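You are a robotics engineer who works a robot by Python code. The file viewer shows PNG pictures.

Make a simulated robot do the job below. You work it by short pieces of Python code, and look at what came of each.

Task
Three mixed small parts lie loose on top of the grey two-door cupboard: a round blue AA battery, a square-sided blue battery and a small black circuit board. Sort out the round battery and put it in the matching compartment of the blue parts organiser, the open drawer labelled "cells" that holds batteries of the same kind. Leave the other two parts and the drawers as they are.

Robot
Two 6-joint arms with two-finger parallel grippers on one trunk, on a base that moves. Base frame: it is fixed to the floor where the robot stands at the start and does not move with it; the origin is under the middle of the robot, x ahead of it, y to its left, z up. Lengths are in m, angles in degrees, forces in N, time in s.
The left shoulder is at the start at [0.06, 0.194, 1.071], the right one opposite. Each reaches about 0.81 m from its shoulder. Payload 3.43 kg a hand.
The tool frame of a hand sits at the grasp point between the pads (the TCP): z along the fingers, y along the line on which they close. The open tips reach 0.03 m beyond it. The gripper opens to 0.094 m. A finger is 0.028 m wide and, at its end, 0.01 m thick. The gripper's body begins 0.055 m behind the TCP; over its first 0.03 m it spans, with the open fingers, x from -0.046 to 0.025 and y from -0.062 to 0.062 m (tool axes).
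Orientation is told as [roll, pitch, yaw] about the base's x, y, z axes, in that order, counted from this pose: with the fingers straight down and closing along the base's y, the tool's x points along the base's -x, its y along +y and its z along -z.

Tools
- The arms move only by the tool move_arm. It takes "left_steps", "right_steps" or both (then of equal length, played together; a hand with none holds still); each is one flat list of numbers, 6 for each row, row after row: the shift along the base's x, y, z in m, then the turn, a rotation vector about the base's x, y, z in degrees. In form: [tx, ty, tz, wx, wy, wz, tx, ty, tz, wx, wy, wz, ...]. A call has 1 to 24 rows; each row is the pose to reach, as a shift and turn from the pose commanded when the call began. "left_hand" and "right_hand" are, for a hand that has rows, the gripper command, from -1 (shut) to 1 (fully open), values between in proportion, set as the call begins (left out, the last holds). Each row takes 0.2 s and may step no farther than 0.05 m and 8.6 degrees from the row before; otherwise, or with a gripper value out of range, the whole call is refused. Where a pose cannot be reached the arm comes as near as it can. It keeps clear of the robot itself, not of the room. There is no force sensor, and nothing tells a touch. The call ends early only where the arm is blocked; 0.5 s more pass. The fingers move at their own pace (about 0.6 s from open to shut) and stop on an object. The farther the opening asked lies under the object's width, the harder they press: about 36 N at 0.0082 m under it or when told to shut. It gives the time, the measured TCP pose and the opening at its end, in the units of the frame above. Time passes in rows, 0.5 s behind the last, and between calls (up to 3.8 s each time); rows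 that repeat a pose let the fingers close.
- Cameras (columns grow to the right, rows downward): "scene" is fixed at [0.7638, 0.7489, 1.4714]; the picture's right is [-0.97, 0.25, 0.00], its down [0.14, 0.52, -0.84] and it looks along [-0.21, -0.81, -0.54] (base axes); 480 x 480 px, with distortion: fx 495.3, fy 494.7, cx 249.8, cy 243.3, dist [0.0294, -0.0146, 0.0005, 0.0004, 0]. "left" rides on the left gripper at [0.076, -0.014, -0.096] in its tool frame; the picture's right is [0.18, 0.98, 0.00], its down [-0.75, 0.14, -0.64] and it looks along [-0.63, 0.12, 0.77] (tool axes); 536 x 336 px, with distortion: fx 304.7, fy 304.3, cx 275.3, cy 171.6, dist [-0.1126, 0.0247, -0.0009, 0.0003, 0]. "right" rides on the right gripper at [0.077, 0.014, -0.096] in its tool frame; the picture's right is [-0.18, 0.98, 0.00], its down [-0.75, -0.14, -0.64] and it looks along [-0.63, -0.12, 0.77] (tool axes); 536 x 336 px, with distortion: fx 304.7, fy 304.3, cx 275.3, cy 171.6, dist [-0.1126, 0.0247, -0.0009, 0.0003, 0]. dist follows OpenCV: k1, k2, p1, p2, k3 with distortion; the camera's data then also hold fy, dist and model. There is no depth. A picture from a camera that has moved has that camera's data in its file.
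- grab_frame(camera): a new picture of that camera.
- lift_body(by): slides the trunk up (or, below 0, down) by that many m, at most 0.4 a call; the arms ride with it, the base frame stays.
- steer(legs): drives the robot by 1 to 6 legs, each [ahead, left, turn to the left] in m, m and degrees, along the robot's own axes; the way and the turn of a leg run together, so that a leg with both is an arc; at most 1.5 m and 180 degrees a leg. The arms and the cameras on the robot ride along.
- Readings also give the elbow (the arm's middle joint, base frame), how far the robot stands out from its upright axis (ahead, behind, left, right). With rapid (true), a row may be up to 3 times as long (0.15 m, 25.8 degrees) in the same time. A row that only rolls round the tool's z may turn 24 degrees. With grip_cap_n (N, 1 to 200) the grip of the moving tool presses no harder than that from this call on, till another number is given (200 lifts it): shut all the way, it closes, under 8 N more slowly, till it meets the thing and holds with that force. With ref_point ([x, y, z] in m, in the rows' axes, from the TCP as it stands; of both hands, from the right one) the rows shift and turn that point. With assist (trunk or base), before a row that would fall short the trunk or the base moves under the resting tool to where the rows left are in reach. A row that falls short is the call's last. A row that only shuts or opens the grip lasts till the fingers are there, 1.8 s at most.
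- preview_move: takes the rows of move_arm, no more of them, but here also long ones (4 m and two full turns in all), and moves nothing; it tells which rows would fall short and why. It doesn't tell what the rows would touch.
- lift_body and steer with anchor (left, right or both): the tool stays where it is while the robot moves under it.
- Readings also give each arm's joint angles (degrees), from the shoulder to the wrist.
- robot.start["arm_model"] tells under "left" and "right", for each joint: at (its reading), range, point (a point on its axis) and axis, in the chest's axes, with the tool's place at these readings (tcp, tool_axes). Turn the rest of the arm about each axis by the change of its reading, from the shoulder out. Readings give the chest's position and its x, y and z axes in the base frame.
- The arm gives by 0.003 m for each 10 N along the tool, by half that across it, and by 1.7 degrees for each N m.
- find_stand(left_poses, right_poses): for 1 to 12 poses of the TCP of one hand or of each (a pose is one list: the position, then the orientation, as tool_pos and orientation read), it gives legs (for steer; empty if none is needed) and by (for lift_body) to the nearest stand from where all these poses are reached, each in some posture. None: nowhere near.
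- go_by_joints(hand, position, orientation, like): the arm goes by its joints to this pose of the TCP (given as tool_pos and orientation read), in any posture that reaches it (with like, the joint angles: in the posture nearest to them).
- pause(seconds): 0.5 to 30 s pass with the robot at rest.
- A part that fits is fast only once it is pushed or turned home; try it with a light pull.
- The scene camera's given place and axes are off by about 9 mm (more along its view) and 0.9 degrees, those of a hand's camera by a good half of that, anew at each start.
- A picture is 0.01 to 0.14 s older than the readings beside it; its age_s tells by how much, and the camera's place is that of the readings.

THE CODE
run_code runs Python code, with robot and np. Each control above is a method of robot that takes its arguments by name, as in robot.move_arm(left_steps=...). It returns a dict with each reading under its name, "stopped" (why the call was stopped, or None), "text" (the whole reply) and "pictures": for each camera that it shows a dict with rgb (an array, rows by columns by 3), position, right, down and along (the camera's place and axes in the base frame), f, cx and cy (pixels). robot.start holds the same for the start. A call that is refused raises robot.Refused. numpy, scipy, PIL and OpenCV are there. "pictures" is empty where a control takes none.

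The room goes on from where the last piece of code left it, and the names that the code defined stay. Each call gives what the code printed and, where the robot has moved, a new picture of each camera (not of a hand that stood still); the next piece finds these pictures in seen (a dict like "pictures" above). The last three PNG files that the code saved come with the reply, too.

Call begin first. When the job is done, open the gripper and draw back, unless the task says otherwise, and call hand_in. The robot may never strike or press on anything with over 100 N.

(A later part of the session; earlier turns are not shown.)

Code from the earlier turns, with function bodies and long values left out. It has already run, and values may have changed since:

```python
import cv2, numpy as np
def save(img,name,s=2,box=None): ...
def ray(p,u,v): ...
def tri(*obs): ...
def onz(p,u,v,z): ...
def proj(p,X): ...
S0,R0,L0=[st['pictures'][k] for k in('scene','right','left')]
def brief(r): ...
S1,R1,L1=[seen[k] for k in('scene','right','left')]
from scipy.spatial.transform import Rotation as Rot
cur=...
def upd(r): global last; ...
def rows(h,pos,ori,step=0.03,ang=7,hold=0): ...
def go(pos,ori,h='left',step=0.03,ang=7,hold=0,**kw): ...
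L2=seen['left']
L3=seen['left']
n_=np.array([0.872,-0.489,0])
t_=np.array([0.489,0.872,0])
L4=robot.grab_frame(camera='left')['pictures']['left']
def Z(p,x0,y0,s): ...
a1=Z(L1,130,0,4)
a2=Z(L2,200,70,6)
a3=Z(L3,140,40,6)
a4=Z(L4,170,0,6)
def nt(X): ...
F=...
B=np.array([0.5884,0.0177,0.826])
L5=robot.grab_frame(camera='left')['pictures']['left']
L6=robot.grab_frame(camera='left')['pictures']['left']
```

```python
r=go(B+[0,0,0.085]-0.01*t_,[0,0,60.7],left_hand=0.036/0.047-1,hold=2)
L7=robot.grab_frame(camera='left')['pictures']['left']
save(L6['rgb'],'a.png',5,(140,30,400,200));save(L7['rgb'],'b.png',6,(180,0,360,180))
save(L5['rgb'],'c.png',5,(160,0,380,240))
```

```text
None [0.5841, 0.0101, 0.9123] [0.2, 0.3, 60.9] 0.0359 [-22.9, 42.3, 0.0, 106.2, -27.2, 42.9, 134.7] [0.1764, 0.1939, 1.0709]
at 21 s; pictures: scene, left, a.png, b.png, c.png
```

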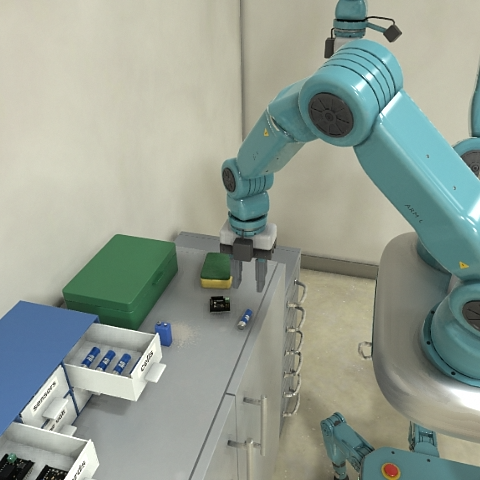

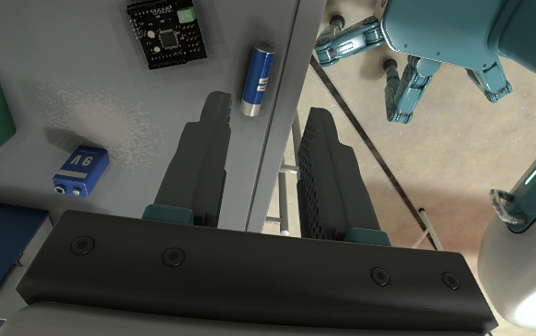

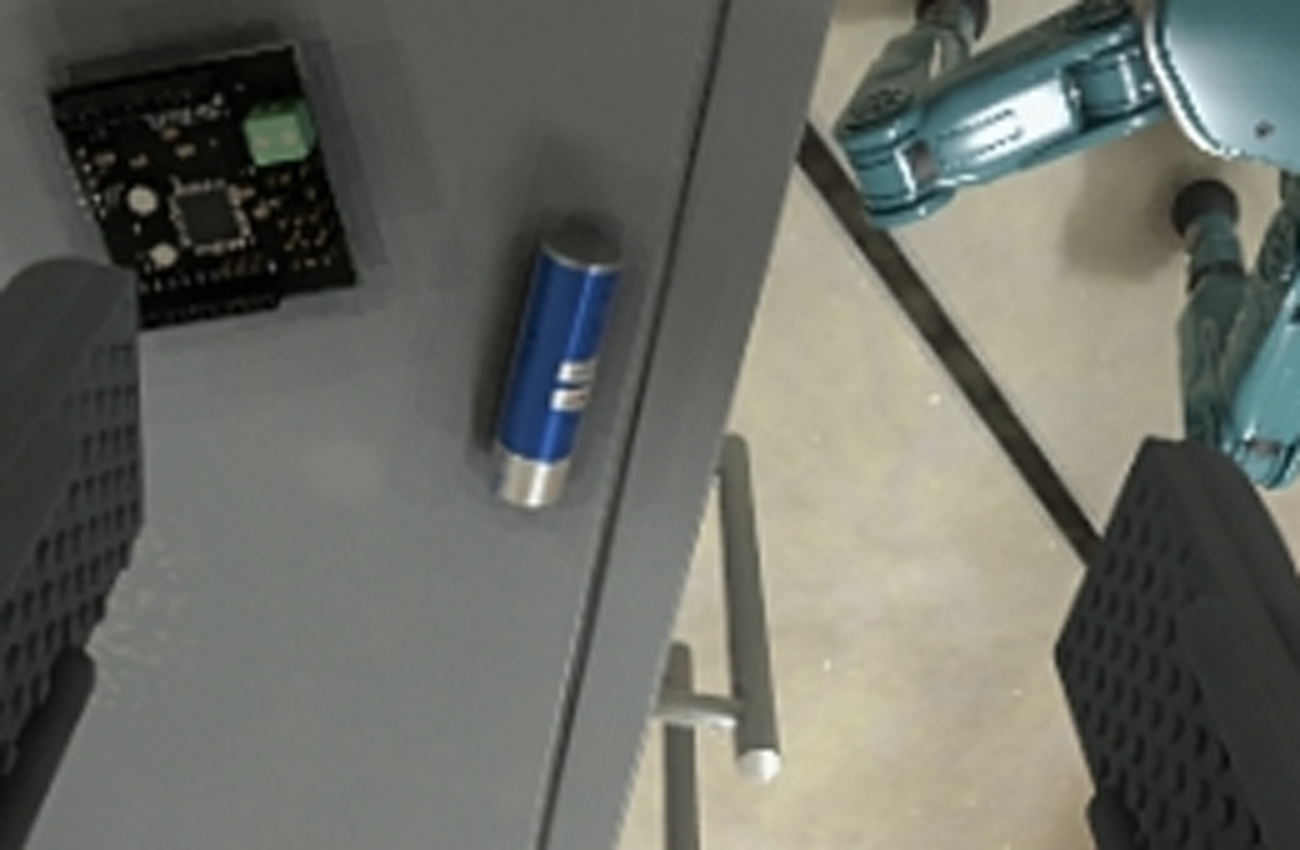

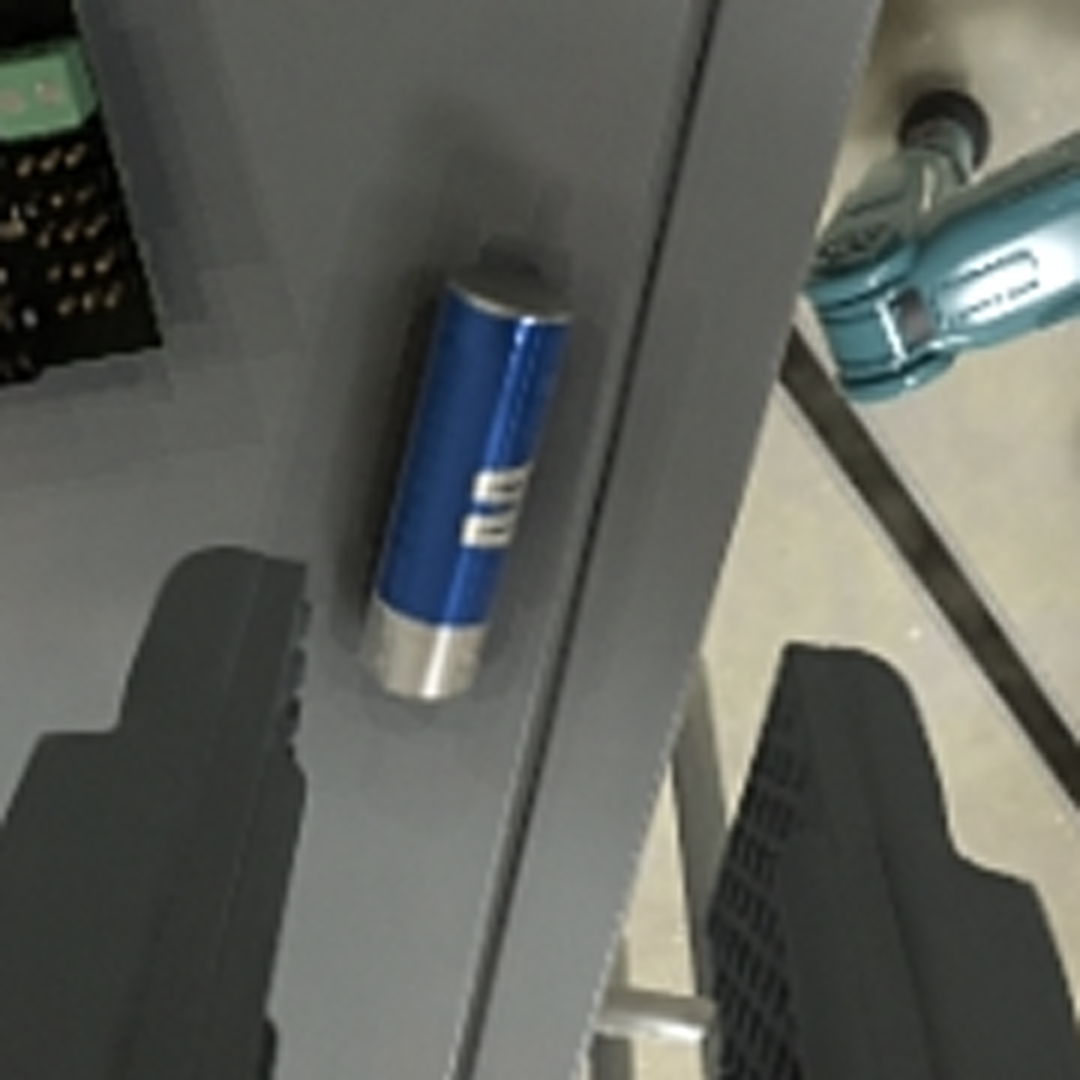

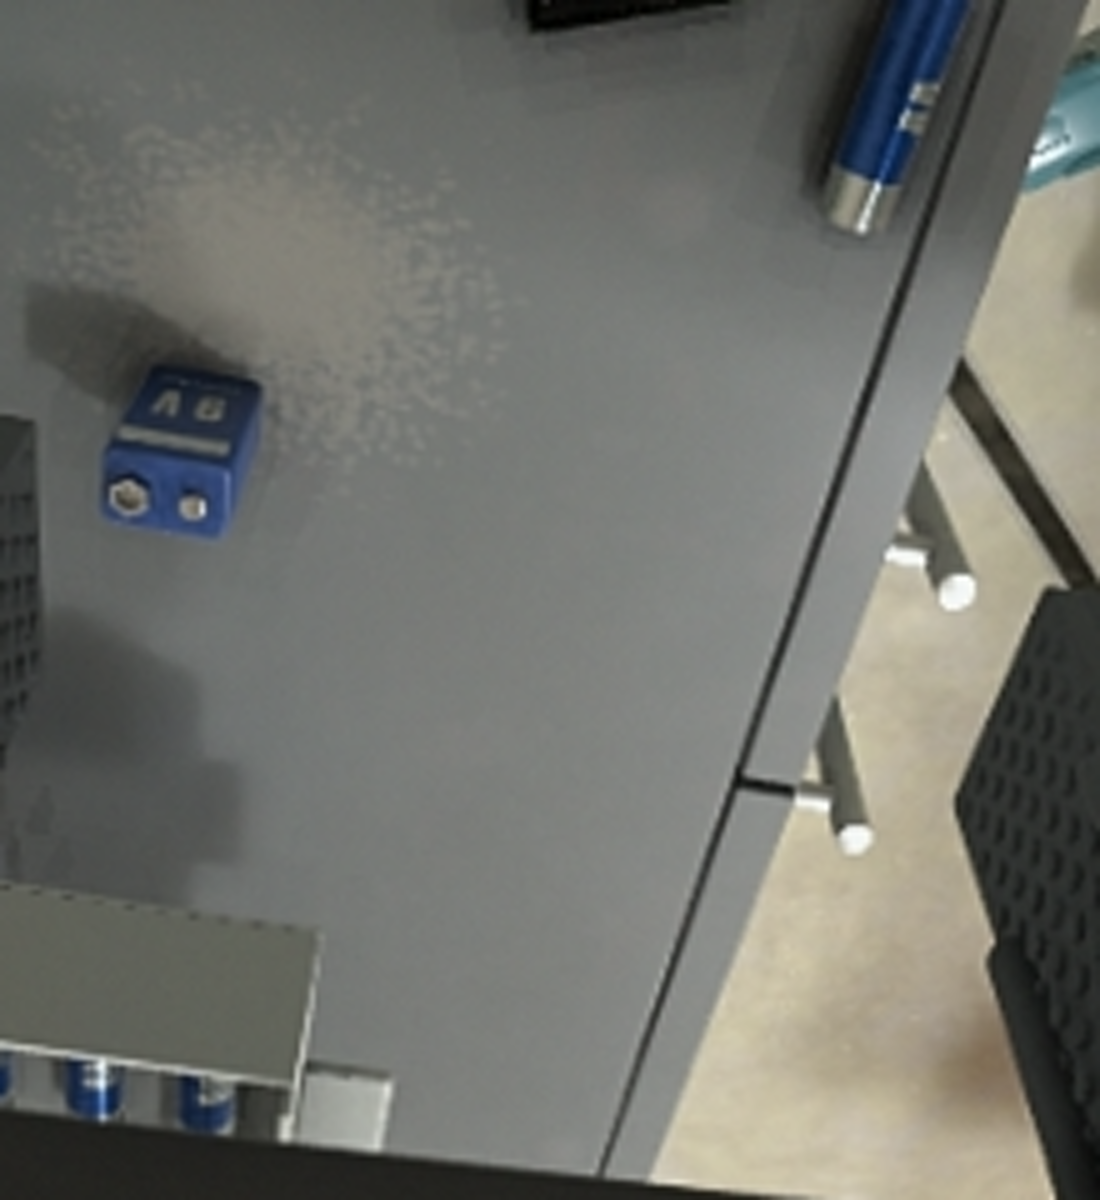

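```python
from scipy.optimize import least_squares
a5=Z(L5,160,0,5); a6=Z(L6,140,30,5); a7=Z(L7,180,0,6)
F['fr bot -t'].append(a5(320,932));F['tab -t'].append(a5(392,1078))
F['9v+']=[a5(193,505),(L7,75.5,192),a1(322,465)]
F['9v-']=[a5(128,497),(L7,59,190),a1(320,488)]
F['gapT']=[a5(738,780),a1(562,155),(L6,243,226.3),(L3,378,60)]
F['h1']=[a5(957,592),a6(758,765),(L3,422,20)]
F['h2']=[a5(855,838),(L6,277.3,226.6),(L3,392,89),(L4,435,78),a1(688,18)]
F['bat bd']=[a5(865,180),a6(535,462),a7(432,624),a1(165,130)]
F['bat end']=[a6(580,268),a7(505,316),a1(75,110)]
F['board c']=[a6(355,283),a7(160,346),a1(135,290),(L2,102,36)]
def corr(p,x):
    M=np.stack([p['right'],p['down'],p['along']],1)
    u,_,v=np.linalg.svd(M);M=u@v
    M2=M@Rot.from_rotvec(x[3:6]).as_matrix()
    q=dict(p);q['position']=p['position']+M@x[:3];q['right'],q['down'],q['along']=M2.T
    return q
# nominal camera in tool frame
al=np.array([-0.631,0.118,0.766]);ri=np.array([0.1846,0.9828,0]);al=al-ri*(al@ri);al/=np.linalg.norm(al)
TC=dict(L7);TC.update(position=np.array([0.076,-0.014,-0.096]),right=ri,along=al,down=np.cross(al,ri))
fing=[(a6(1146,438)[1:],0.047),(a6(135,270)[1:],-0.047),(a7(788,645)[1:],0.018),(a7(305,565)[1:],-0.018)]
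keys=list(F)
def res(x,usef=True):
    out=list(x[:3]/0.004)+list(x[3:6]/np.radians(0.5))
    for i,k in enumerate(keys):
        X=x[8+3*i:11+3*i]
        for p,u,v in F[k]:
            out+=list((proj(corr(p,x),X)[0]-[u,v])/1.0)
    out+=[(x[6]-0.012)/0.003,(x[7]-0.03)/0.001]
    if usef:
      for uv,y in fing:
        out+=list((proj(corr(TC,x),np.array([x[6],y,x[7]]))[0]-uv)/1.0)
    return np.array(out)
x0=np.concatenate([np.zeros(6),[0.012,0.03]]+[tri(*F[k])[0] for k in keys])
for usef in(False,True):
    s=least_squares(res,x0,loss='soft_l1',args=(usef,),x_scale=0.01)
    xc=s.x;print(xc[:3].round(4),np.degrees(xc[3:6]).round(2),xc[6:8],np.sqrt(np.mean(s.fun**2)),s.fun[-8:].round(1))
    P={k:xc[8+3*i:11+3*i] for i,k in enumerate(keys)}
    for k in keys: print(k,P[k].round(4),nt(P[k]),[round(float(np.linalg.norm(proj(corr(p,xc),P[k])[0]-[u,v])),1) for p,u,v in F[k]])
```

```text
[0.0022 0.0007 0.0001] [-0.16  0.62  0.74] [0.012 0.03 ] 3.213736839269765 [ -0.5   0.7   0.3 -22.5  -0.4 -31.6   0.    0. ]
fr top -t [0.7668 0.1364 0.9224] [0.602  0.4939 0.9224] [1.9, 0.3, 1.1, 0.5]
fr top +t [0.8115 0.2145 0.9205] [0.6028 0.5839 0.9205] [0.5, 0.4, 0.4, 0.4]
fr bot -t [0.7656 0.1357 0.866 ] [0.6013 0.4927 0.866 ] [0.4, 0.5, 0.4, 1.1, 0.1]
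org corner [0.8577 0.0763 0.9262] [0.7106 0.486  0.9262] [1.1, 0.4, 0.7, 0.4]
b1 [0.8159 0.1768 0.8803] [0.625  0.5531 0.8803] [0.8, 0.7]
b2 [0.8406 0.1643 0.8755] [0.6527 0.5543 0.8755] [0.9, 1.1, 1.1, 0.4]
b3 [0.8641 0.1495 0.8768] [0.6804 0.5529 0.8768] [0.6, 0.7, 1.3, 0.4]
b4 [0.8869 0.1352 0.8778] [0.7072 0.5516 0.8778] [0.6, 1.0, 1.2, 1.2]
floor corner [0.8117 0.2067 0.8759] [0.6067 0.5772 0.8759] [0.5, 0.4]
tab -t [0.7613 0.172  0.8829] [0.5798 0.5223 0.8829] [0.7, 0.7, 0.9, 0.7, 0.5]
tab +t [0.7787 0.2021 0.8831] [0.5802 0.557  0.8831] [0.3, 0.5, 0.6, 0.8]
9v+ [0.751  0.0356 0.8456] [0.6374 0.3983 0.8456] [0.5, 0.2, 0.5]
9v- [0.7624 0.0293 0.8457] [0.6504 0.3984 0.8457] [0.3, 0.2, 0.3]
gapT [0.6697 0.1794 0.7966] [0.4963 0.4839 0.7966] [0.8, 1.0, 0.7, 1.3]
h1 [0.5983 0.1665 0.7527] [0.4403 0.4377 0.7527] [0.7, 0.5, 0.1]
h2 [0.6445 0.2475 0.7512] [0.441  0.531  0.7512] [0.2, 0.7, 0.6, 0.9, 0.5]
bat bd [0.6035 0.0295 0.8107] [0.5118 0.3208 0.8107] [0.9, 0.4, 0.6, 1.4]
bat end [ 0.5827 -0.0017  0.8089] [0.5089 0.2835 0.8089] [0.4, 0.7, 1.1]
board c [ 0.6271 -0.0058  0.788 ] [0.5497 0.3016 0.788 ] [1.2, 0.9, 22.5, 31.6]
[0.0019 0.0001 0.001 ] [-0.14  0.67  0.68] [0.01338697 0.02993824] 3.144467776751559 [ 0.2 -0.5 -0.5  0.7 -0.8 -0.5  1.3  0.3]
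fr top -t [0.7669 0.1364 0.9213] [0.602  0.4939 0.9213] [1.9, 0.3, 1.2, 0.6]
fr top +t [0.8115 0.2146 0.9193] [0.6027 0.5839 0.9193] [0.4, 0.4, 0.4, 0.4]
fr bot -t [0.7657 0.1357 0.8648] [0.6013 0.4927 0.8648] [0.4, 0.5, 0.4, 1.1, 0.2]
org corner [0.8579 0.0764 0.925 ] [0.7107 0.4861 0.925 ] [1.1, 0.3, 0.7, 0.4]
b1 [0.8159 0.1769 0.8791] [0.625  0.5533 0.8791] [0.8, 0.8]
b2 [0.8407 0.1644 0.8742] [0.6527 0.5545 0.8742] [0.9, 1.1, 1.2, 0.4]
b3 [0.8642 0.1496 0.8756] [0.6805 0.5531 0.8756] [0.6, 0.7, 1.3, 0.5]
b4 [0.887  0.1354 0.8766] [0.7073 0.5518 0.8766] [0.6, 1.0, 1.2, 1.3]
floor corner [0.8117 0.2068 0.8747] [0.6067 0.5773 0.8747] [0.5, 0.5]
tab -t [0.7613 0.172  0.8818] [0.5798 0.5223 0.8818] [0.6, 0.7, 0.9, 0.8, 0.4]
tab +t [0.7787 0.2022 0.882 ] [0.5802 0.5571 0.882 ] [0.3, 0.4, 0.6, 0.8]
9v+ [0.751  0.0358 0.8446] [0.6374 0.3985 0.8446] [0.5, 0.2, 0.6]
9v- [0.7624 0.0295 0.8447] [0.6504 0.3986 0.8447] [0.2, 0.2, 0.3]
gapT [0.6696 0.1793 0.7955] [0.4962 0.4838 0.7955] [0.8, 1.1, 0.6, 1.1]
h1 [0.5982 0.1663 0.7516] [0.4403 0.4375 0.7516] [0.7, 0.3, 0.2]
h2 [0.6443 0.2474 0.75  ] [0.4409 0.5308 0.75  ] [0.2, 0.6, 0.5, 1.0, 0.5]
bat bd [0.6036 0.0294 0.8098] [0.5119 0.3208 0.8098] [1.0, 0.5, 0.6, 1.4]
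bat end [ 0.5828 -0.0018  0.808 ] [0.5091 0.2835 0.808 ] [0.4, 0.8, 1.1]
board c [ 0.6272 -0.0058  0.7872] [0.5498 0.3016 0.7872] [1.2, 0.8, 22.5, 31.7]
at 21 s; pictures: none, as the robot has not moved
```

```python
F['board c']=[a6(355,283),a7(160,346)]
def fit(usef=True,show=True):
    global keys,xc,P
    keys=list(F)
    x0=np.concatenate([np.zeros(6),[0.012,0.03]]+[tri(*F[k])[0] for k in keys])
    s=least_squares(res,x0,loss='soft_l1',args=(usef,),x_scale=0.01)
    xc=s.x;print(xc[:3].round(4),np.degrees(xc[3:6]).round(2),xc[6:8],np.sqrt(np.mean(s.fun**2)),s.fun[-8:].round(1))
    P={k:xc[8+3*i:11+3*i] for i,k in enumerate(keys)}
    if show:
      for k in keys: print(k,P[k].round(4),nt(P[k]),[round(float(np.linalg.norm(proj(corr(p,xc),P[k])[0]-[u,v])),1) for p,u,v in F[k]])
fit()
def C(o): return (corr(o[0],xc),o[1],o[2])
# silhouette mid points -> axis at centre height
for zc in (0.8025,):
  for name,a,pts in (('7',a7,[(447,290),(571,320),(376,598),(490,622)]),('6',a6,[(540,250),(620,266),(499,445),(572,458)])):
    Q=[onz(*C(a(*p)),zc) for p in pts]
    e0=(Q[0]+Q[1])/2;e1=(Q[2]+Q[3])/2;d=e1-e0
    print(name,nt(e0),nt(e1),'len',np.linalg.norm(d),'w',np.linalg.norm(Q[0]-Q[1]),np.linalg.norm(Q[2]-Q[3]),'ang',np.degrees(np.arctan2(d[1],d[0])))
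# cupboard seam dir
Q=[onz(*C(a5(*p)),0.7955) for p in [(1002,0),(738,780),(600,1175)]];d=Q[2]-Q[0];print(np.degrees(np.arctan2(d[1],d[0])),[nt(q) for q in Q])
Q=[onz(*C(a7(*p)),0.7955) for p in [(715,0),(462,1080)]];d=Q[1]-Q[0];print(np.degrees(np.arctan2(d[1],d[0])),[nt(q) for q in Q])
```

```text
[0.0019 0.0002 0.0011] [-0.2   0.69  0.64] [0.01310935 0.02992588] 0.5383586405536551 [ 0.1 -0.5 -0.5  0.7 -0.8 -0.5  1.3  0.3]
fr top -t [0.7671 0.1364 0.9219] [0.6022 0.494  0.9219] [1.8, 0.3, 1.2, 0.6]
fr top +t [0.8115 0.2145 0.92  ] [0.6028 0.5839 0.92  ] [0.5, 0.4, 0.3, 0.4]
fr bot -t [0.7658 0.1357 0.8655] [0.6014 0.4928 0.8655] [0.5, 0.4, 0.4, 1.1, 0.3]
org corner [0.8578 0.0766 0.9257] [0.7106 0.4863 0.9257] [1.2, 0.4, 0.9, 0.5]
b1 [0.816  0.1773 0.8791] [0.6249 0.5537 0.8791] [0.9, 0.8]
b2 [0.8407 0.1644 0.8751] [0.6527 0.5544 0.8751] [0.8, 1.1, 1.1, 0.4]
b3 [0.8641 0.1496 0.8765] [0.6803 0.553  0.8765] [0.5, 0.7, 1.3, 0.5]
b4 [0.8868 0.1355 0.8776] [0.707  0.5518 0.8776] [0.5, 0.9, 1.2, 1.4]
floor corner [0.8118 0.2072 0.8748] [0.6066 0.5777 0.8748] [0.5, 0.5]
tab -t [0.7615 0.172  0.8825] [0.5799 0.5224 0.8825] [0.7, 0.6, 0.9, 0.8, 0.4]
tab +t [0.7788 0.202  0.8827] [0.5803 0.557  0.8827] [0.2, 0.4, 0.6, 0.8]
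9v+ [0.7511 0.0362 0.8449] [0.6373 0.3988 0.8449] [0.5, 0.1, 0.8]
9v- [0.7625 0.0299 0.845 ] [0.6503 0.399  0.845 ] [0.2, 0.0, 0.4]
gapT [0.6697 0.1795 0.7961] [0.4962 0.484  0.7961] [0.8, 1.2, 0.4, 1.0]
h1 [0.5983 0.1667 0.7517] [0.4402 0.438  0.7517] [0.7, 0.3, 0.3]
h2 [0.6446 0.2474 0.7507] [0.4411 0.5309 0.7507] [0.3, 0.4, 0.6, 0.9, 0.5]
bat bd [0.6037 0.0296 0.8102] [0.5119 0.3211 0.8102] [1.0, 0.5, 0.6, 1.0]
bat end [ 0.5829 -0.0016  0.8086] [0.5091 0.2836 0.8086] [0.5, 0.7, 0.7]
board c [ 0.6231 -0.0086  0.7985] [0.5476 0.2972 0.7985] [0.4, 0.3]
7 [0.5089 0.2846 0.8025] [0.512  0.3235 0.8025] len 0.03899551256234488 w 0.014228492541376191 0.01439618004888797 ang 56.187679929434395
6 [0.5088 0.2842 0.8025] [0.5115 0.3235 0.8025] len 0.03937137284880987 w 0.013960659010233023 0.013823168956502005 ang 56.81446134507643
59.52203407304947 [array([0.4923, 0.2841, 0.7955]), array([0.4963, 0.483 , 0.7955]), array([0.5001, 0.6581, 0.7955])]
59.251640120533544 [array([0.4926, 0.2506, 0.7955]), array([0.4966, 0.4056, 0.7955])]
at 21 s; pictures: none, as the robot has not moved
```

```python
def W(n,t,z):
    xy=np.linalg.solve(np.array([n_[:2],t_[:2]]),[n,t]);return np.array([xy[0],xy[1],z])
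G=W(0.5107,0.3090,0.8285)
r=go(G+[0,0,0.05],[0,0,56.5],left_hand=0.028/0.047-1,step=0.015,hold=1)
r=go(G+[0,0,0.02],[0,0,56.5],step=0.01,hold=1)
L8=robot.grab_frame(camera='left')['pictures']['left']
save(L8['rgb'],'a.png',6,(180,20,360,190))
save(robot.grab_frame(camera='scene')['pictures']['scene']['rgb'],'b.png',8,(190,250,300,350))
print(G,nt(cur['left'][0]))
```

```text
None [0.5951, 0.0216, 0.8808] [-0.1, -0.2, 56.0] 0.0278 [-19.7, 45.6, 0.0, 107.0, -31.5, 38.8, 131.5] [0.1769, 0.1942, 1.0709]
None [0.5958, 0.0178, 0.847] [-0.1, -0.4, 56.7] 0.0278 [-18.4, 50.4, 0.0, 106.2, -35.0, 35.1, 134.9] [0.1768, 0.194, 1.0709]
[0.59672678 0.01972546 0.8285    ] [0.5108 0.3069 0.847 ]
at 24 s; pictures: scene, left, a.png, b.png
```

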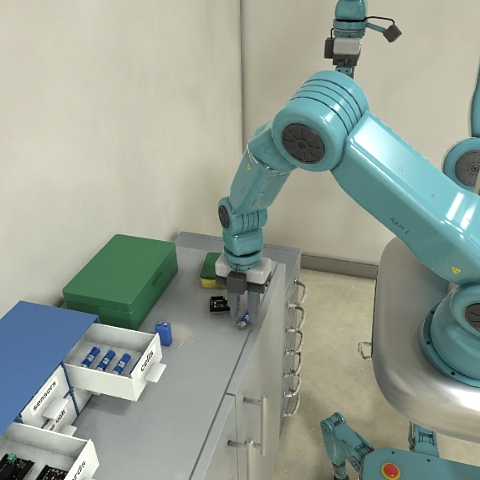

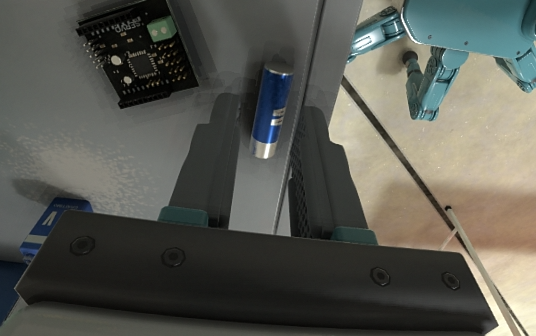

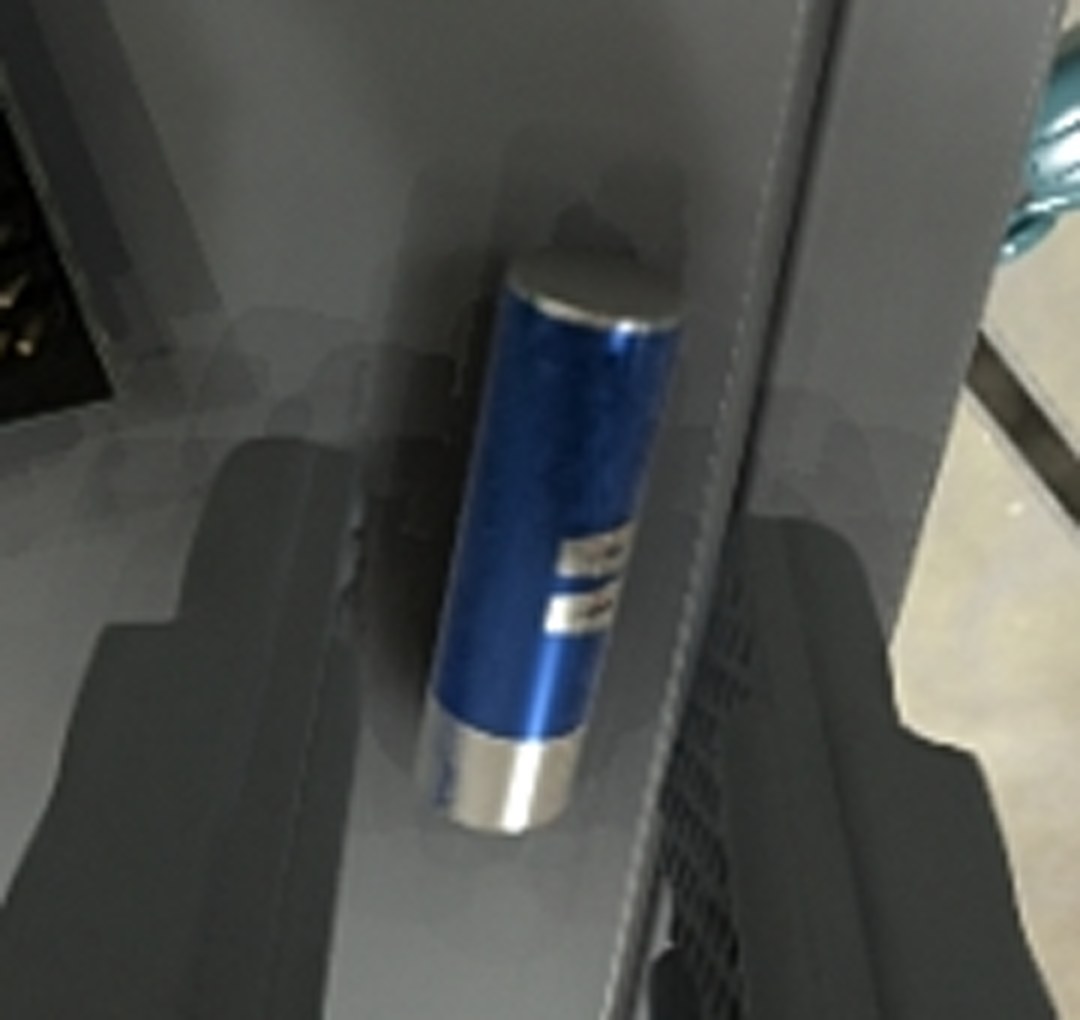

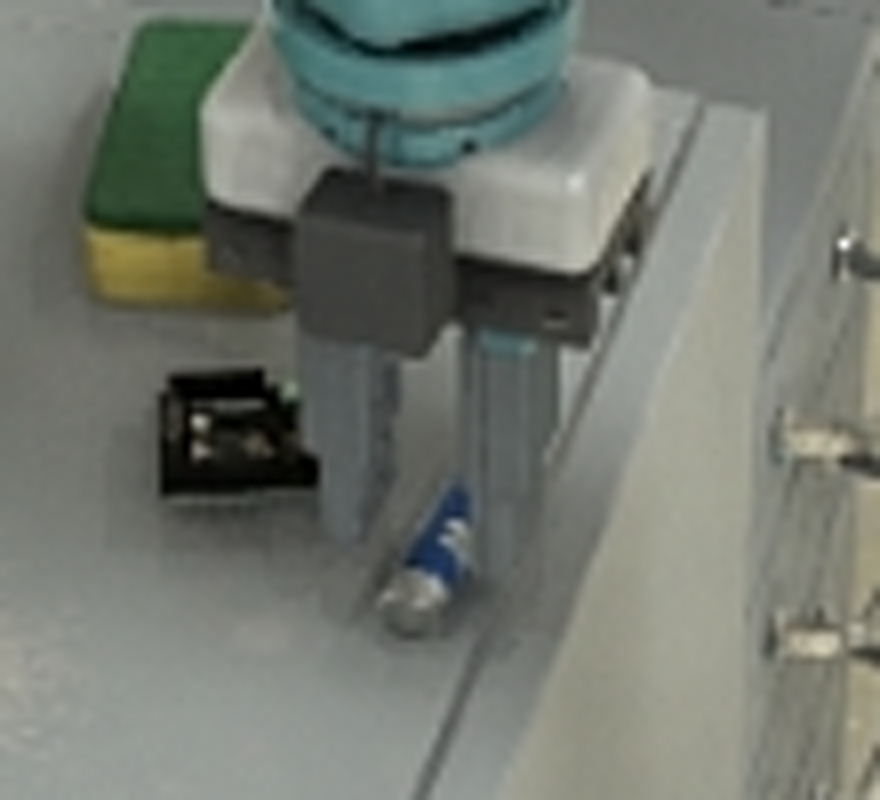

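```python
a8=Z(L8,180,20,6)
F['bat bd'].append(a8(507,738));F['bat end'].append(a8(590,326));F['board c'].append(a8(110,398))
fit(show=False)
for k in('bat bd','bat end','board c','gapT'):print(k,nt(P[k]),[round(float(np.linalg.norm(proj(corr(p,xc),P[k])[0]-[u,v])),1) for p,u,v in F[k]])
zc=0.8025
Q=[onz(*C(a8(*p)),zc) for p in [(504,285),(684,315),(433,700),(587,730)]]
e0=(Q[0]+Q[1])/2;e1=(Q[2]+Q[3])/2;d=e1-e0
print(nt(e0),nt(e1),'len',np.linalg.norm(d),'w',np.linalg.norm(Q[0]-Q[1]),np.linalg.norm(Q[2]-Q[3]),'ang',np.degrees(np.arctan2(d[1],d[0])))
r=go(G+[0,0,0.006],[0,0,56.5],step=0.006,hold=2)
print(nt(cur['left'][0]))
L9=robot.grab_frame(camera='left')['pictures']['left']
save(L9['rgb'],'a.png',6,(180,20,360,190))
save(robot.grab_frame(camera='scene')['pictures']['scene']['rgb'],'b.png',8,(190,250,300,350))
```

```text
[ 0.0023 -0.0007  0.0005] [-0.38  0.59  0.58] [0.01380885 0.02987767] 0.5818769583315921 [ 0.1 -0.4 -0.5  0.7 -0.8 -0.5  1.3  0.3]
bat bd [0.5125 0.3204 0.812 ] [0.9, 1.0, 0.4, 1.1, 1.2]
bat end [0.5096 0.2832 0.8102] [1.1, 0.3, 0.8, 0.9]
board c [0.5457 0.2912 0.8136] [1.5, 0.0, 0.5]
gapT [0.4967 0.4837 0.7971] [0.8, 1.1, 0.3, 0.8]
[0.5092 0.2845 0.8025] [0.5123 0.3251 0.8025] len 0.04075665589814746 w 0.014618481453283698 0.014720054347725785 ang 56.40740733662058
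None [0.5982, 0.0183, 0.8335] [-0.2, 0.2, 56.6] 0.0278 [-17.4, 51.9, 0.0, 106.1, -36.2, 33.3, 135.5] [0.1766, 0.194, 1.0709]
[0.5127 0.3085 0.8335]
at 26 s; pictures: scene, left, a.png, b.png
```

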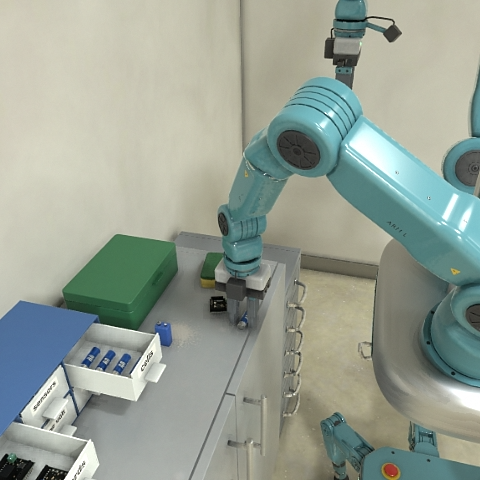

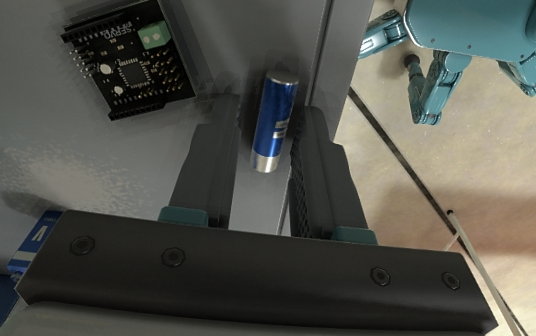

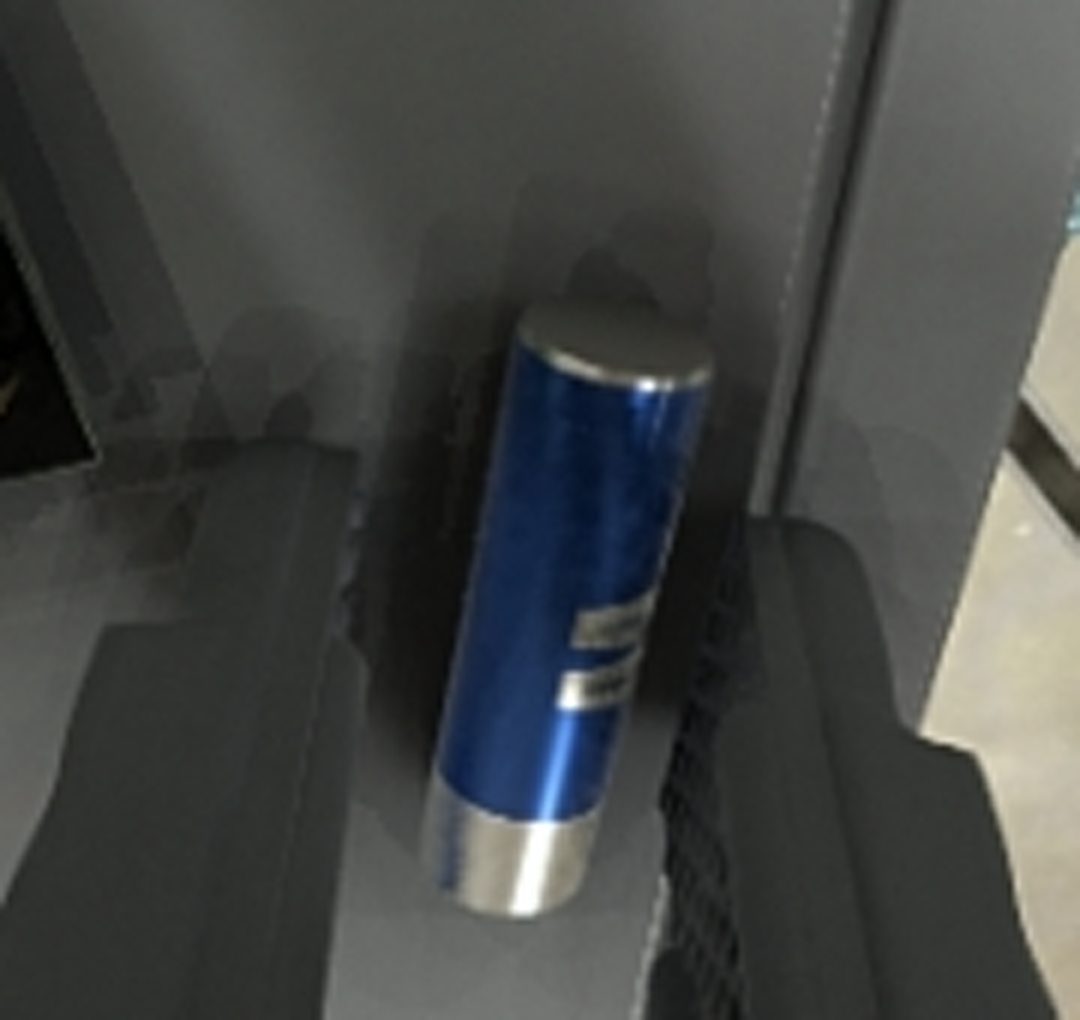

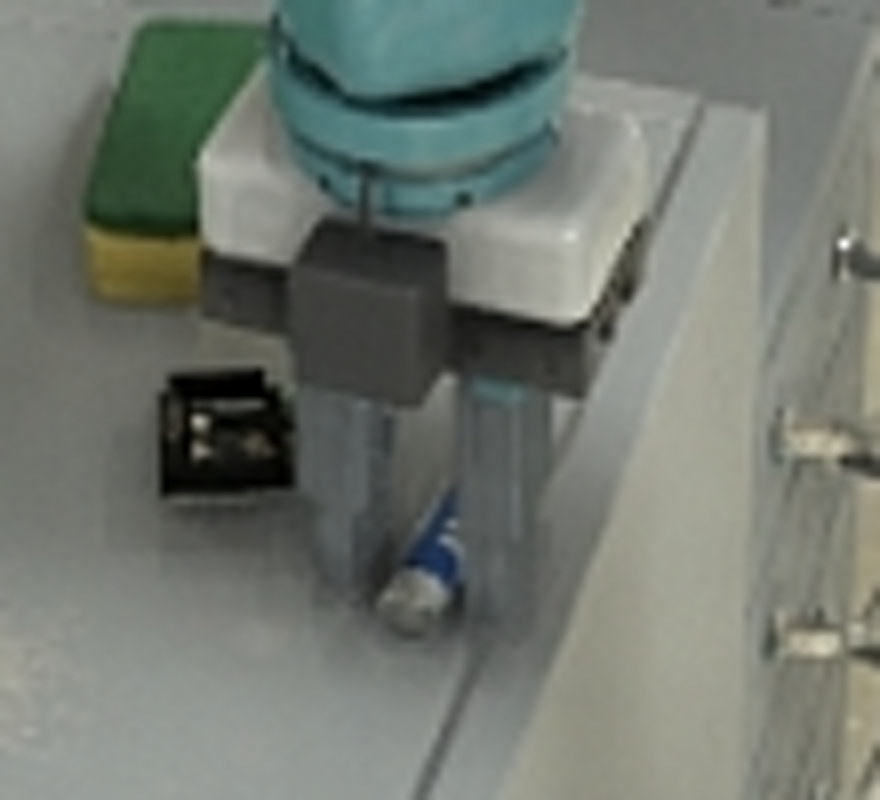

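```python
def rel(d,n=1,hold=1,rv=(0,0,0),h='left',**kw):
    out=[]
    for i in list(range(1,n+1))+[n]*hold: out+=[float(x)*i/n for x in list(d)+list(rv)]
    r=robot.move_arm(**{h+'_steps':out},**kw);upd(r)
    print(r['stopped'],nt(cur[h][0]),r[h+'_orientation'],r[h+'_opening'])
    return r
r=rel(-0.0015*n_+[0,0,-0.0045],n=2,hold=2)
La=robot.grab_frame(camera='left')['pictures']['left']
r=rel([0,0,0],hold=7,left_hand=-1,grip_cap_n=15)
Lb=robot.grab_frame(camera='left')['pictures']['left']
save(La['rgb'],'a.png',5,(180,20,360,200));save(Lb['rgb'],'b.png',5,(180,20,360,200))
```

```text
None [0.5103 0.3081 0.8305] [-0.2, 0.3, 56.5] 0.0278
None [0.5099 0.3081 0.8305] [-0.3, 0.2, 56.6] 0.0133
at 29 s; pictures: scene, left, a.png, b.png
```

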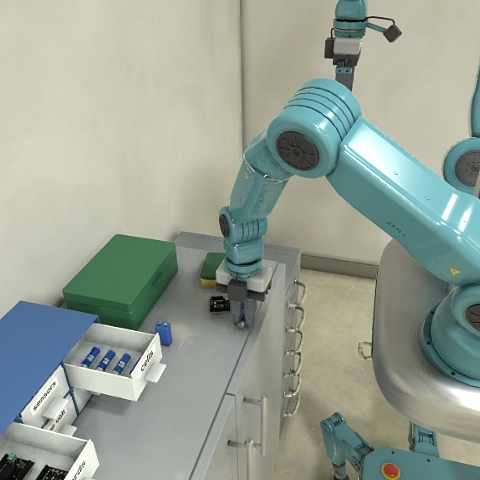

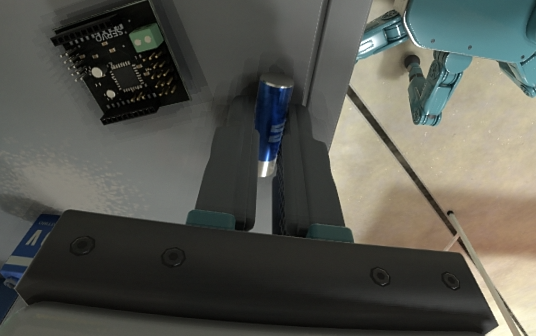

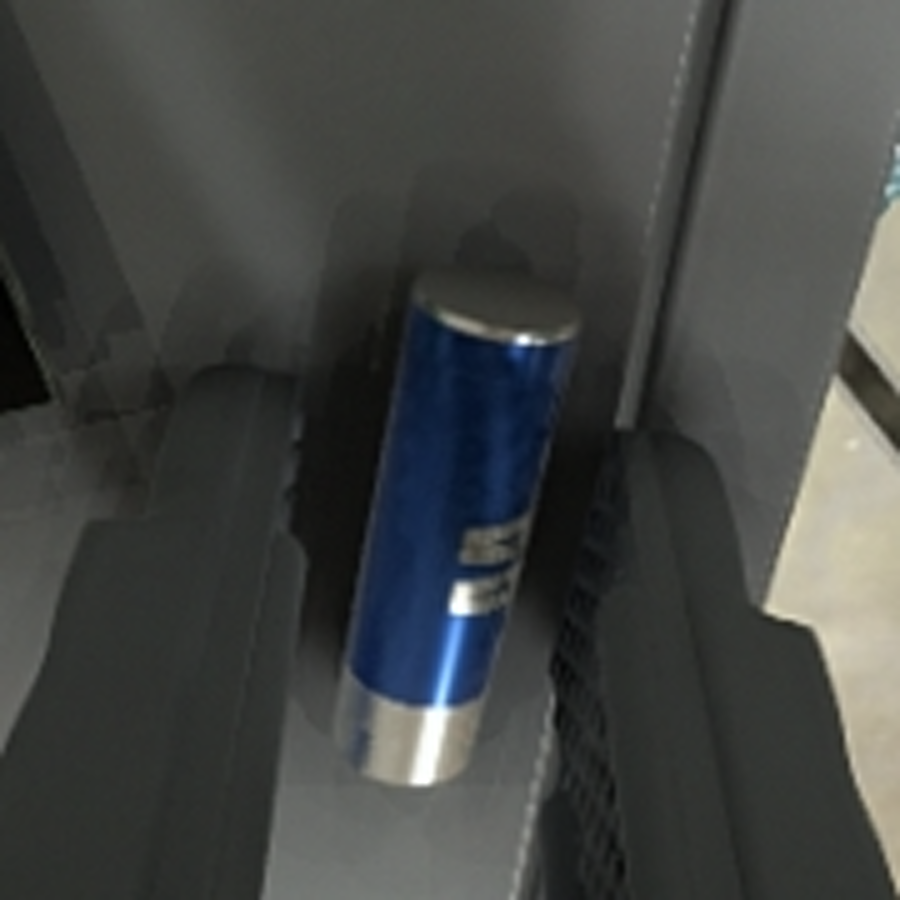

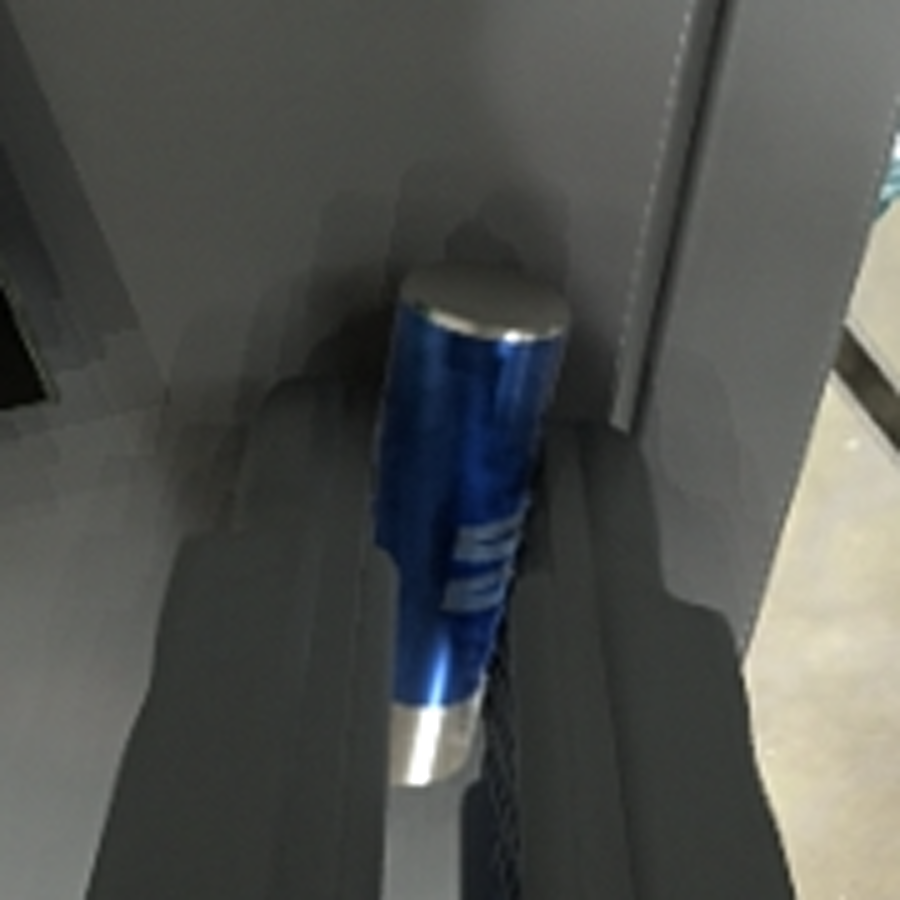

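```python
r=rel([0,0,0.006],n=3,hold=2)
Lc=robot.grab_frame(camera='left')['pictures']['left']
r=robot.pause(seconds=3);print(r['left_opening'])
Ld=robot.grab_frame(camera='left')['pictures']['left']
save(np.hstack([p['rgb'][50:200,230:320] for p in(Lb,Lc,Ld)]),'a.png',5)
```

```text
None [0.5109 0.3094 0.8359] [-0.2, 0.2, 56.6] 0.0133
0.0133
at 33 s; pictures: scene, left, a.png
```

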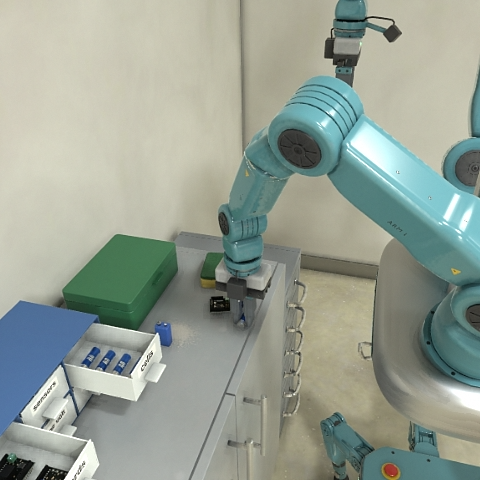

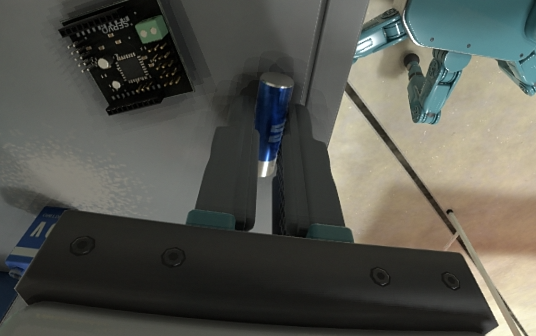

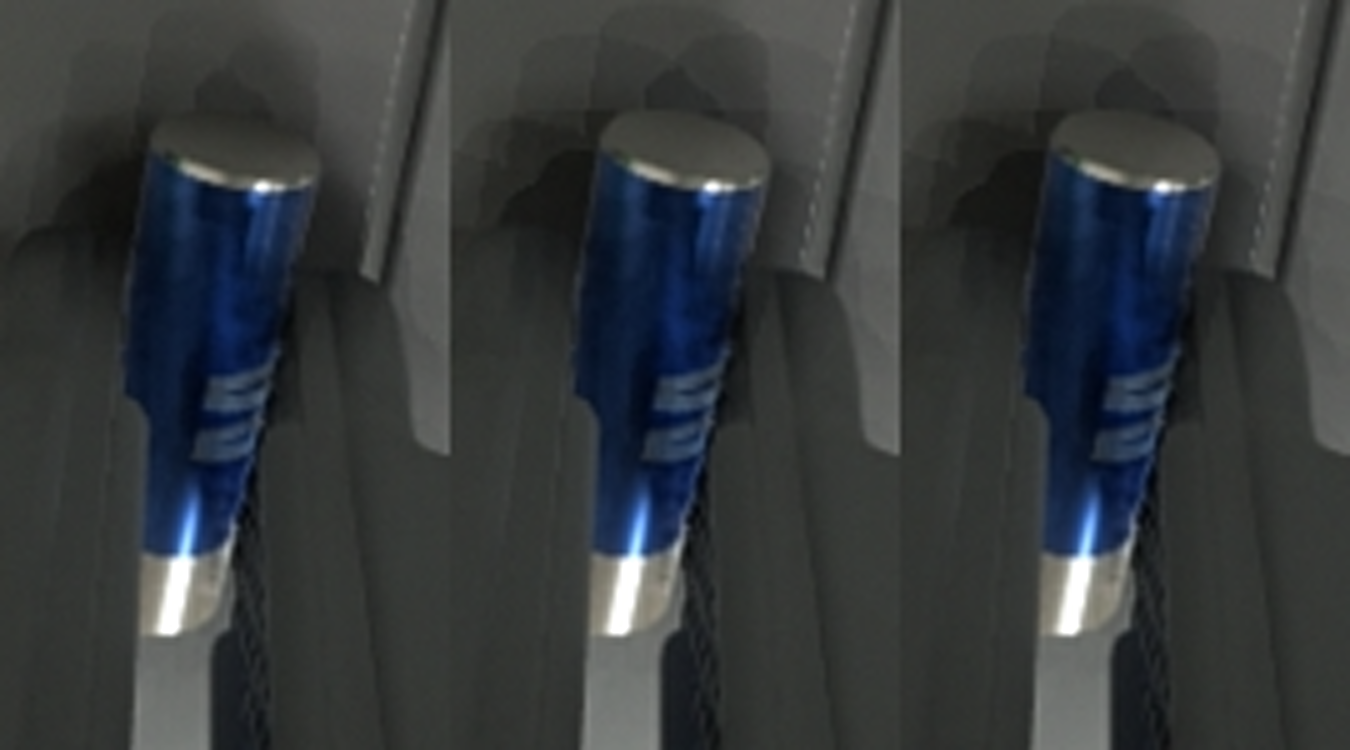

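```python
sil4={'b1':[(833,468),(934,488),(775,703),(862,718)],'b2':[(645,422),(742,440),(600,672),(685,686)],'b3':[(450,387),(548,402),(418,640),(502,652)],'b4':[(250,350),(350,362),(235,610),(322,622)]}
sil3={'b1':[(682,338),(775,352),(650,556),(730,568)],'b2':[(503,308),(592,320),(483,525),(565,537)],'b3':[(320,275),(410,288),(315,503),(397,512)]}
for k in sil3:
    o=[]
    for i in(0,2):
        m4=np.mean(sil4[k][i:i+2],0);m3=np.mean(sil3[k][i:i+2],0)
        o.append(nt(tri(C(a4(*m4)),C(a3(*m3)))[0]))
    print(k,o)
for zc in(0.872,0.876):
  for k,pts in sil4.items():
    Q=[onz(*C(a4(*p)),zc) for p in pts]
    e0=(Q[0]+Q[1])/2;e1=(Q[2]+Q[3])/2;d=e1-e0
    print(k,nt(e0),nt(e1),'len',np.linalg.norm(d).round(4),'w',np.linalg.norm(Q[0]-Q[1]).round(4),'ang',np.degrees(np.arctan2(d[1],d[0])).round(1))
r=go(W(0.53,0.32,0.99),[0,0,59.5],step=0.02)
r=go(W(0.667,0.50,0.99),[0,0,61],step=0.02,hold=1)
La=robot.grab_frame(camera='left')['pictures']['left']
save(La['rgb'],'a.png',5,(150,0,410,200))
```

```text
b1 [array([0.6244, 0.5145, 0.8762]), array([0.6251, 0.5511, 0.8812])]
b2 [array([0.6525, 0.5121, 0.8791]), array([0.6525, 0.5516, 0.8789])]
b3 [array([0.68  , 0.5117, 0.8786]), array([0.6802, 0.5519, 0.8778])]
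b1 [0.6236 0.5157 0.872 ] [0.6235 0.5553 0.872 ] len 0.0396 w 0.0153 ang 60.9
b2 [0.6522 0.5139 0.872 ] [0.6519 0.5548 0.872 ] len 0.0409 w 0.0142 ang 61.1
b3 [0.6803 0.5135 0.872 ] [0.6806 0.5541 0.872 ] len 0.0406 w 0.014 ang 60.2
b4 [0.7085 0.5128 0.872 ] [0.7086 0.5538 0.872 ] len 0.041 w 0.014 ang 60.5
b1 [0.6246 0.5142 0.876 ] [0.6244 0.5531 0.876 ] len 0.0389 w 0.0151 ang 61.0
b2 [0.6527 0.5124 0.876 ] [0.6524 0.5526 0.876 ] len 0.0403 w 0.0139 ang 61.3
b3 [0.6803 0.512  0.876 ] [0.6806 0.552  0.876 ] len 0.04 w 0.0137 ang 60.3
b4 [0.7081 0.5112 0.876 ] [0.7082 0.5516 0.876 ] len 0.0404 w 0.0138 ang 60.5
None [0.6197, 0.0221, 0.9894] [0.2, 0.4, 59.4] 0.0001 [-21.7, 35.3, 0.0, 97.9, -22.1, 56.5, 124.1] [0.1769, 0.194, 1.0709]
None [0.8244, 0.1059, 0.9911] [0.1, -0.1, 60.7] 0.0001 [-0.1, 50.3, 0.0, 55.9, -20.9, 74.9, 95.6] [0.1769, 0.194, 1.0709]
at 38 s; pictures: scene, left, a.png
```

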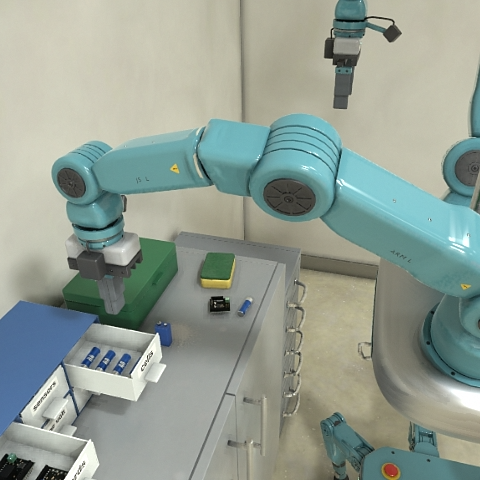

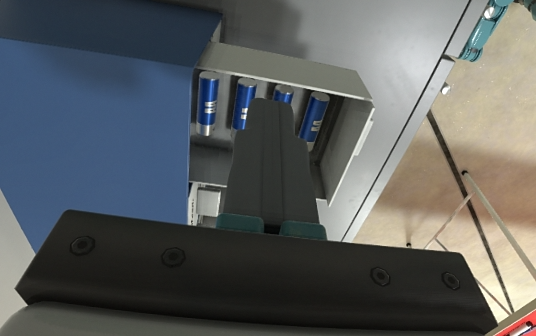

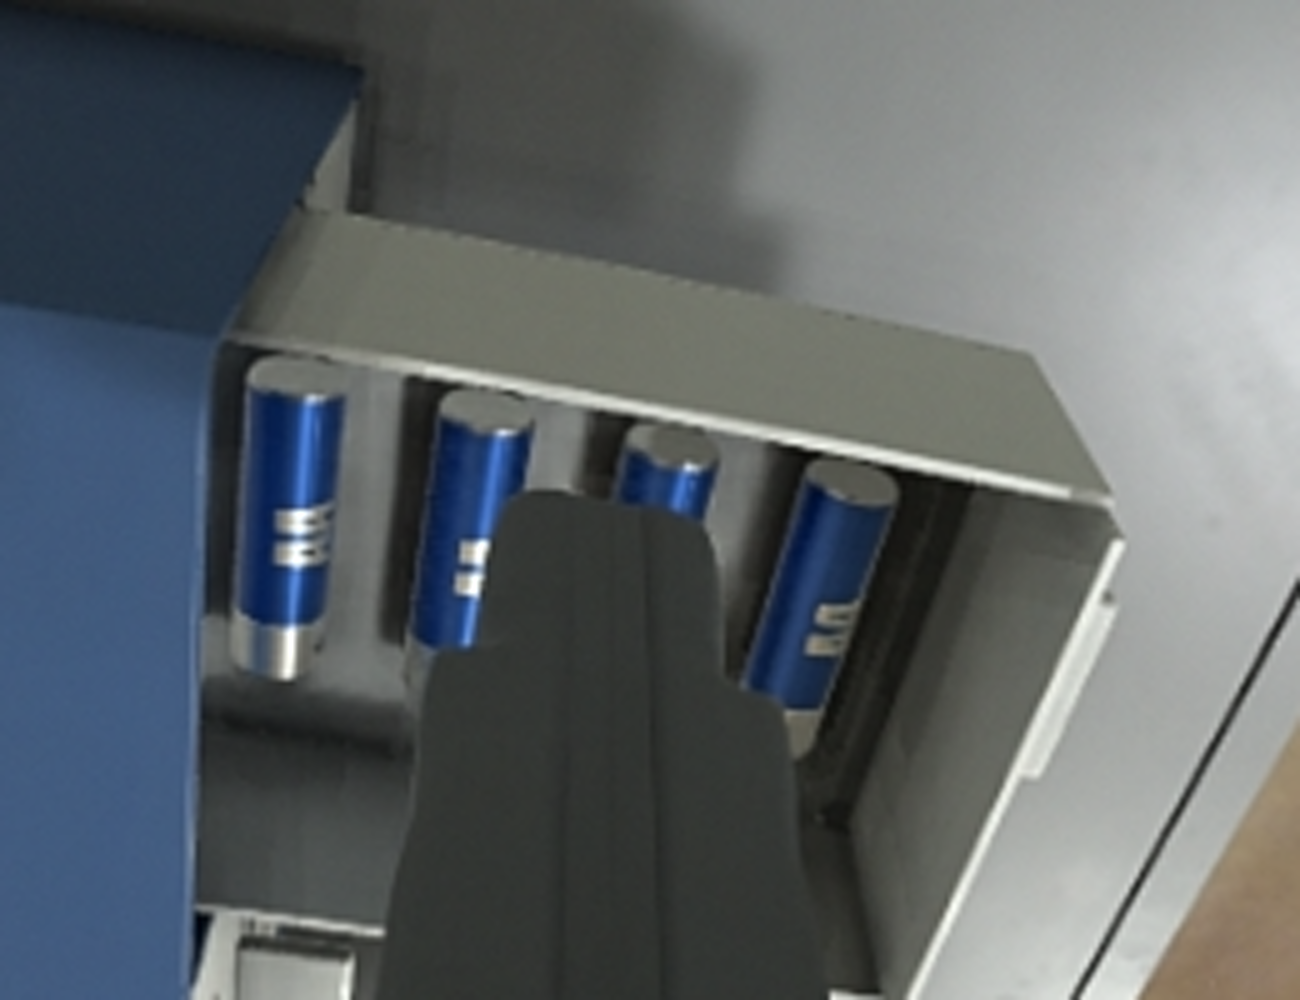

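```python
Le=La
save(seen['scene']['rgb'],'b.png',8,(190,250,300,350))
r=go(W(0.53,0.28,0.99),[0,0,59.5],step=0.03,left_hand=0.036/0.047-1)
r=go(W(0.52,0.25,0.92),[0,0,59.5],step=0.03,hold=1)
Lf=robot.grab_frame(camera='left')['pictures']['left']
save(Lf['rgb'],'a.png',5,(130,0,370,200))
```

```text
None [0.6016, -0.0132, 0.9896] [0.1, -0.6, 59.7] 0.0361 [-26.2, 39.2, 0.0, 94.0, -21.8, 58.1, 128.5] [0.1786, 0.1941, 1.0726]
None [0.5748, -0.0379, 0.9202] [-0.1, 0.4, 59.7] 0.0361 [-27.6, 47.2, 0.0, 97.3, -24.1, 47.3, 134.6] [0.1781, 0.1922, 1.0704]
at 42 s; pictures: scene, left, b.png, a.png
```

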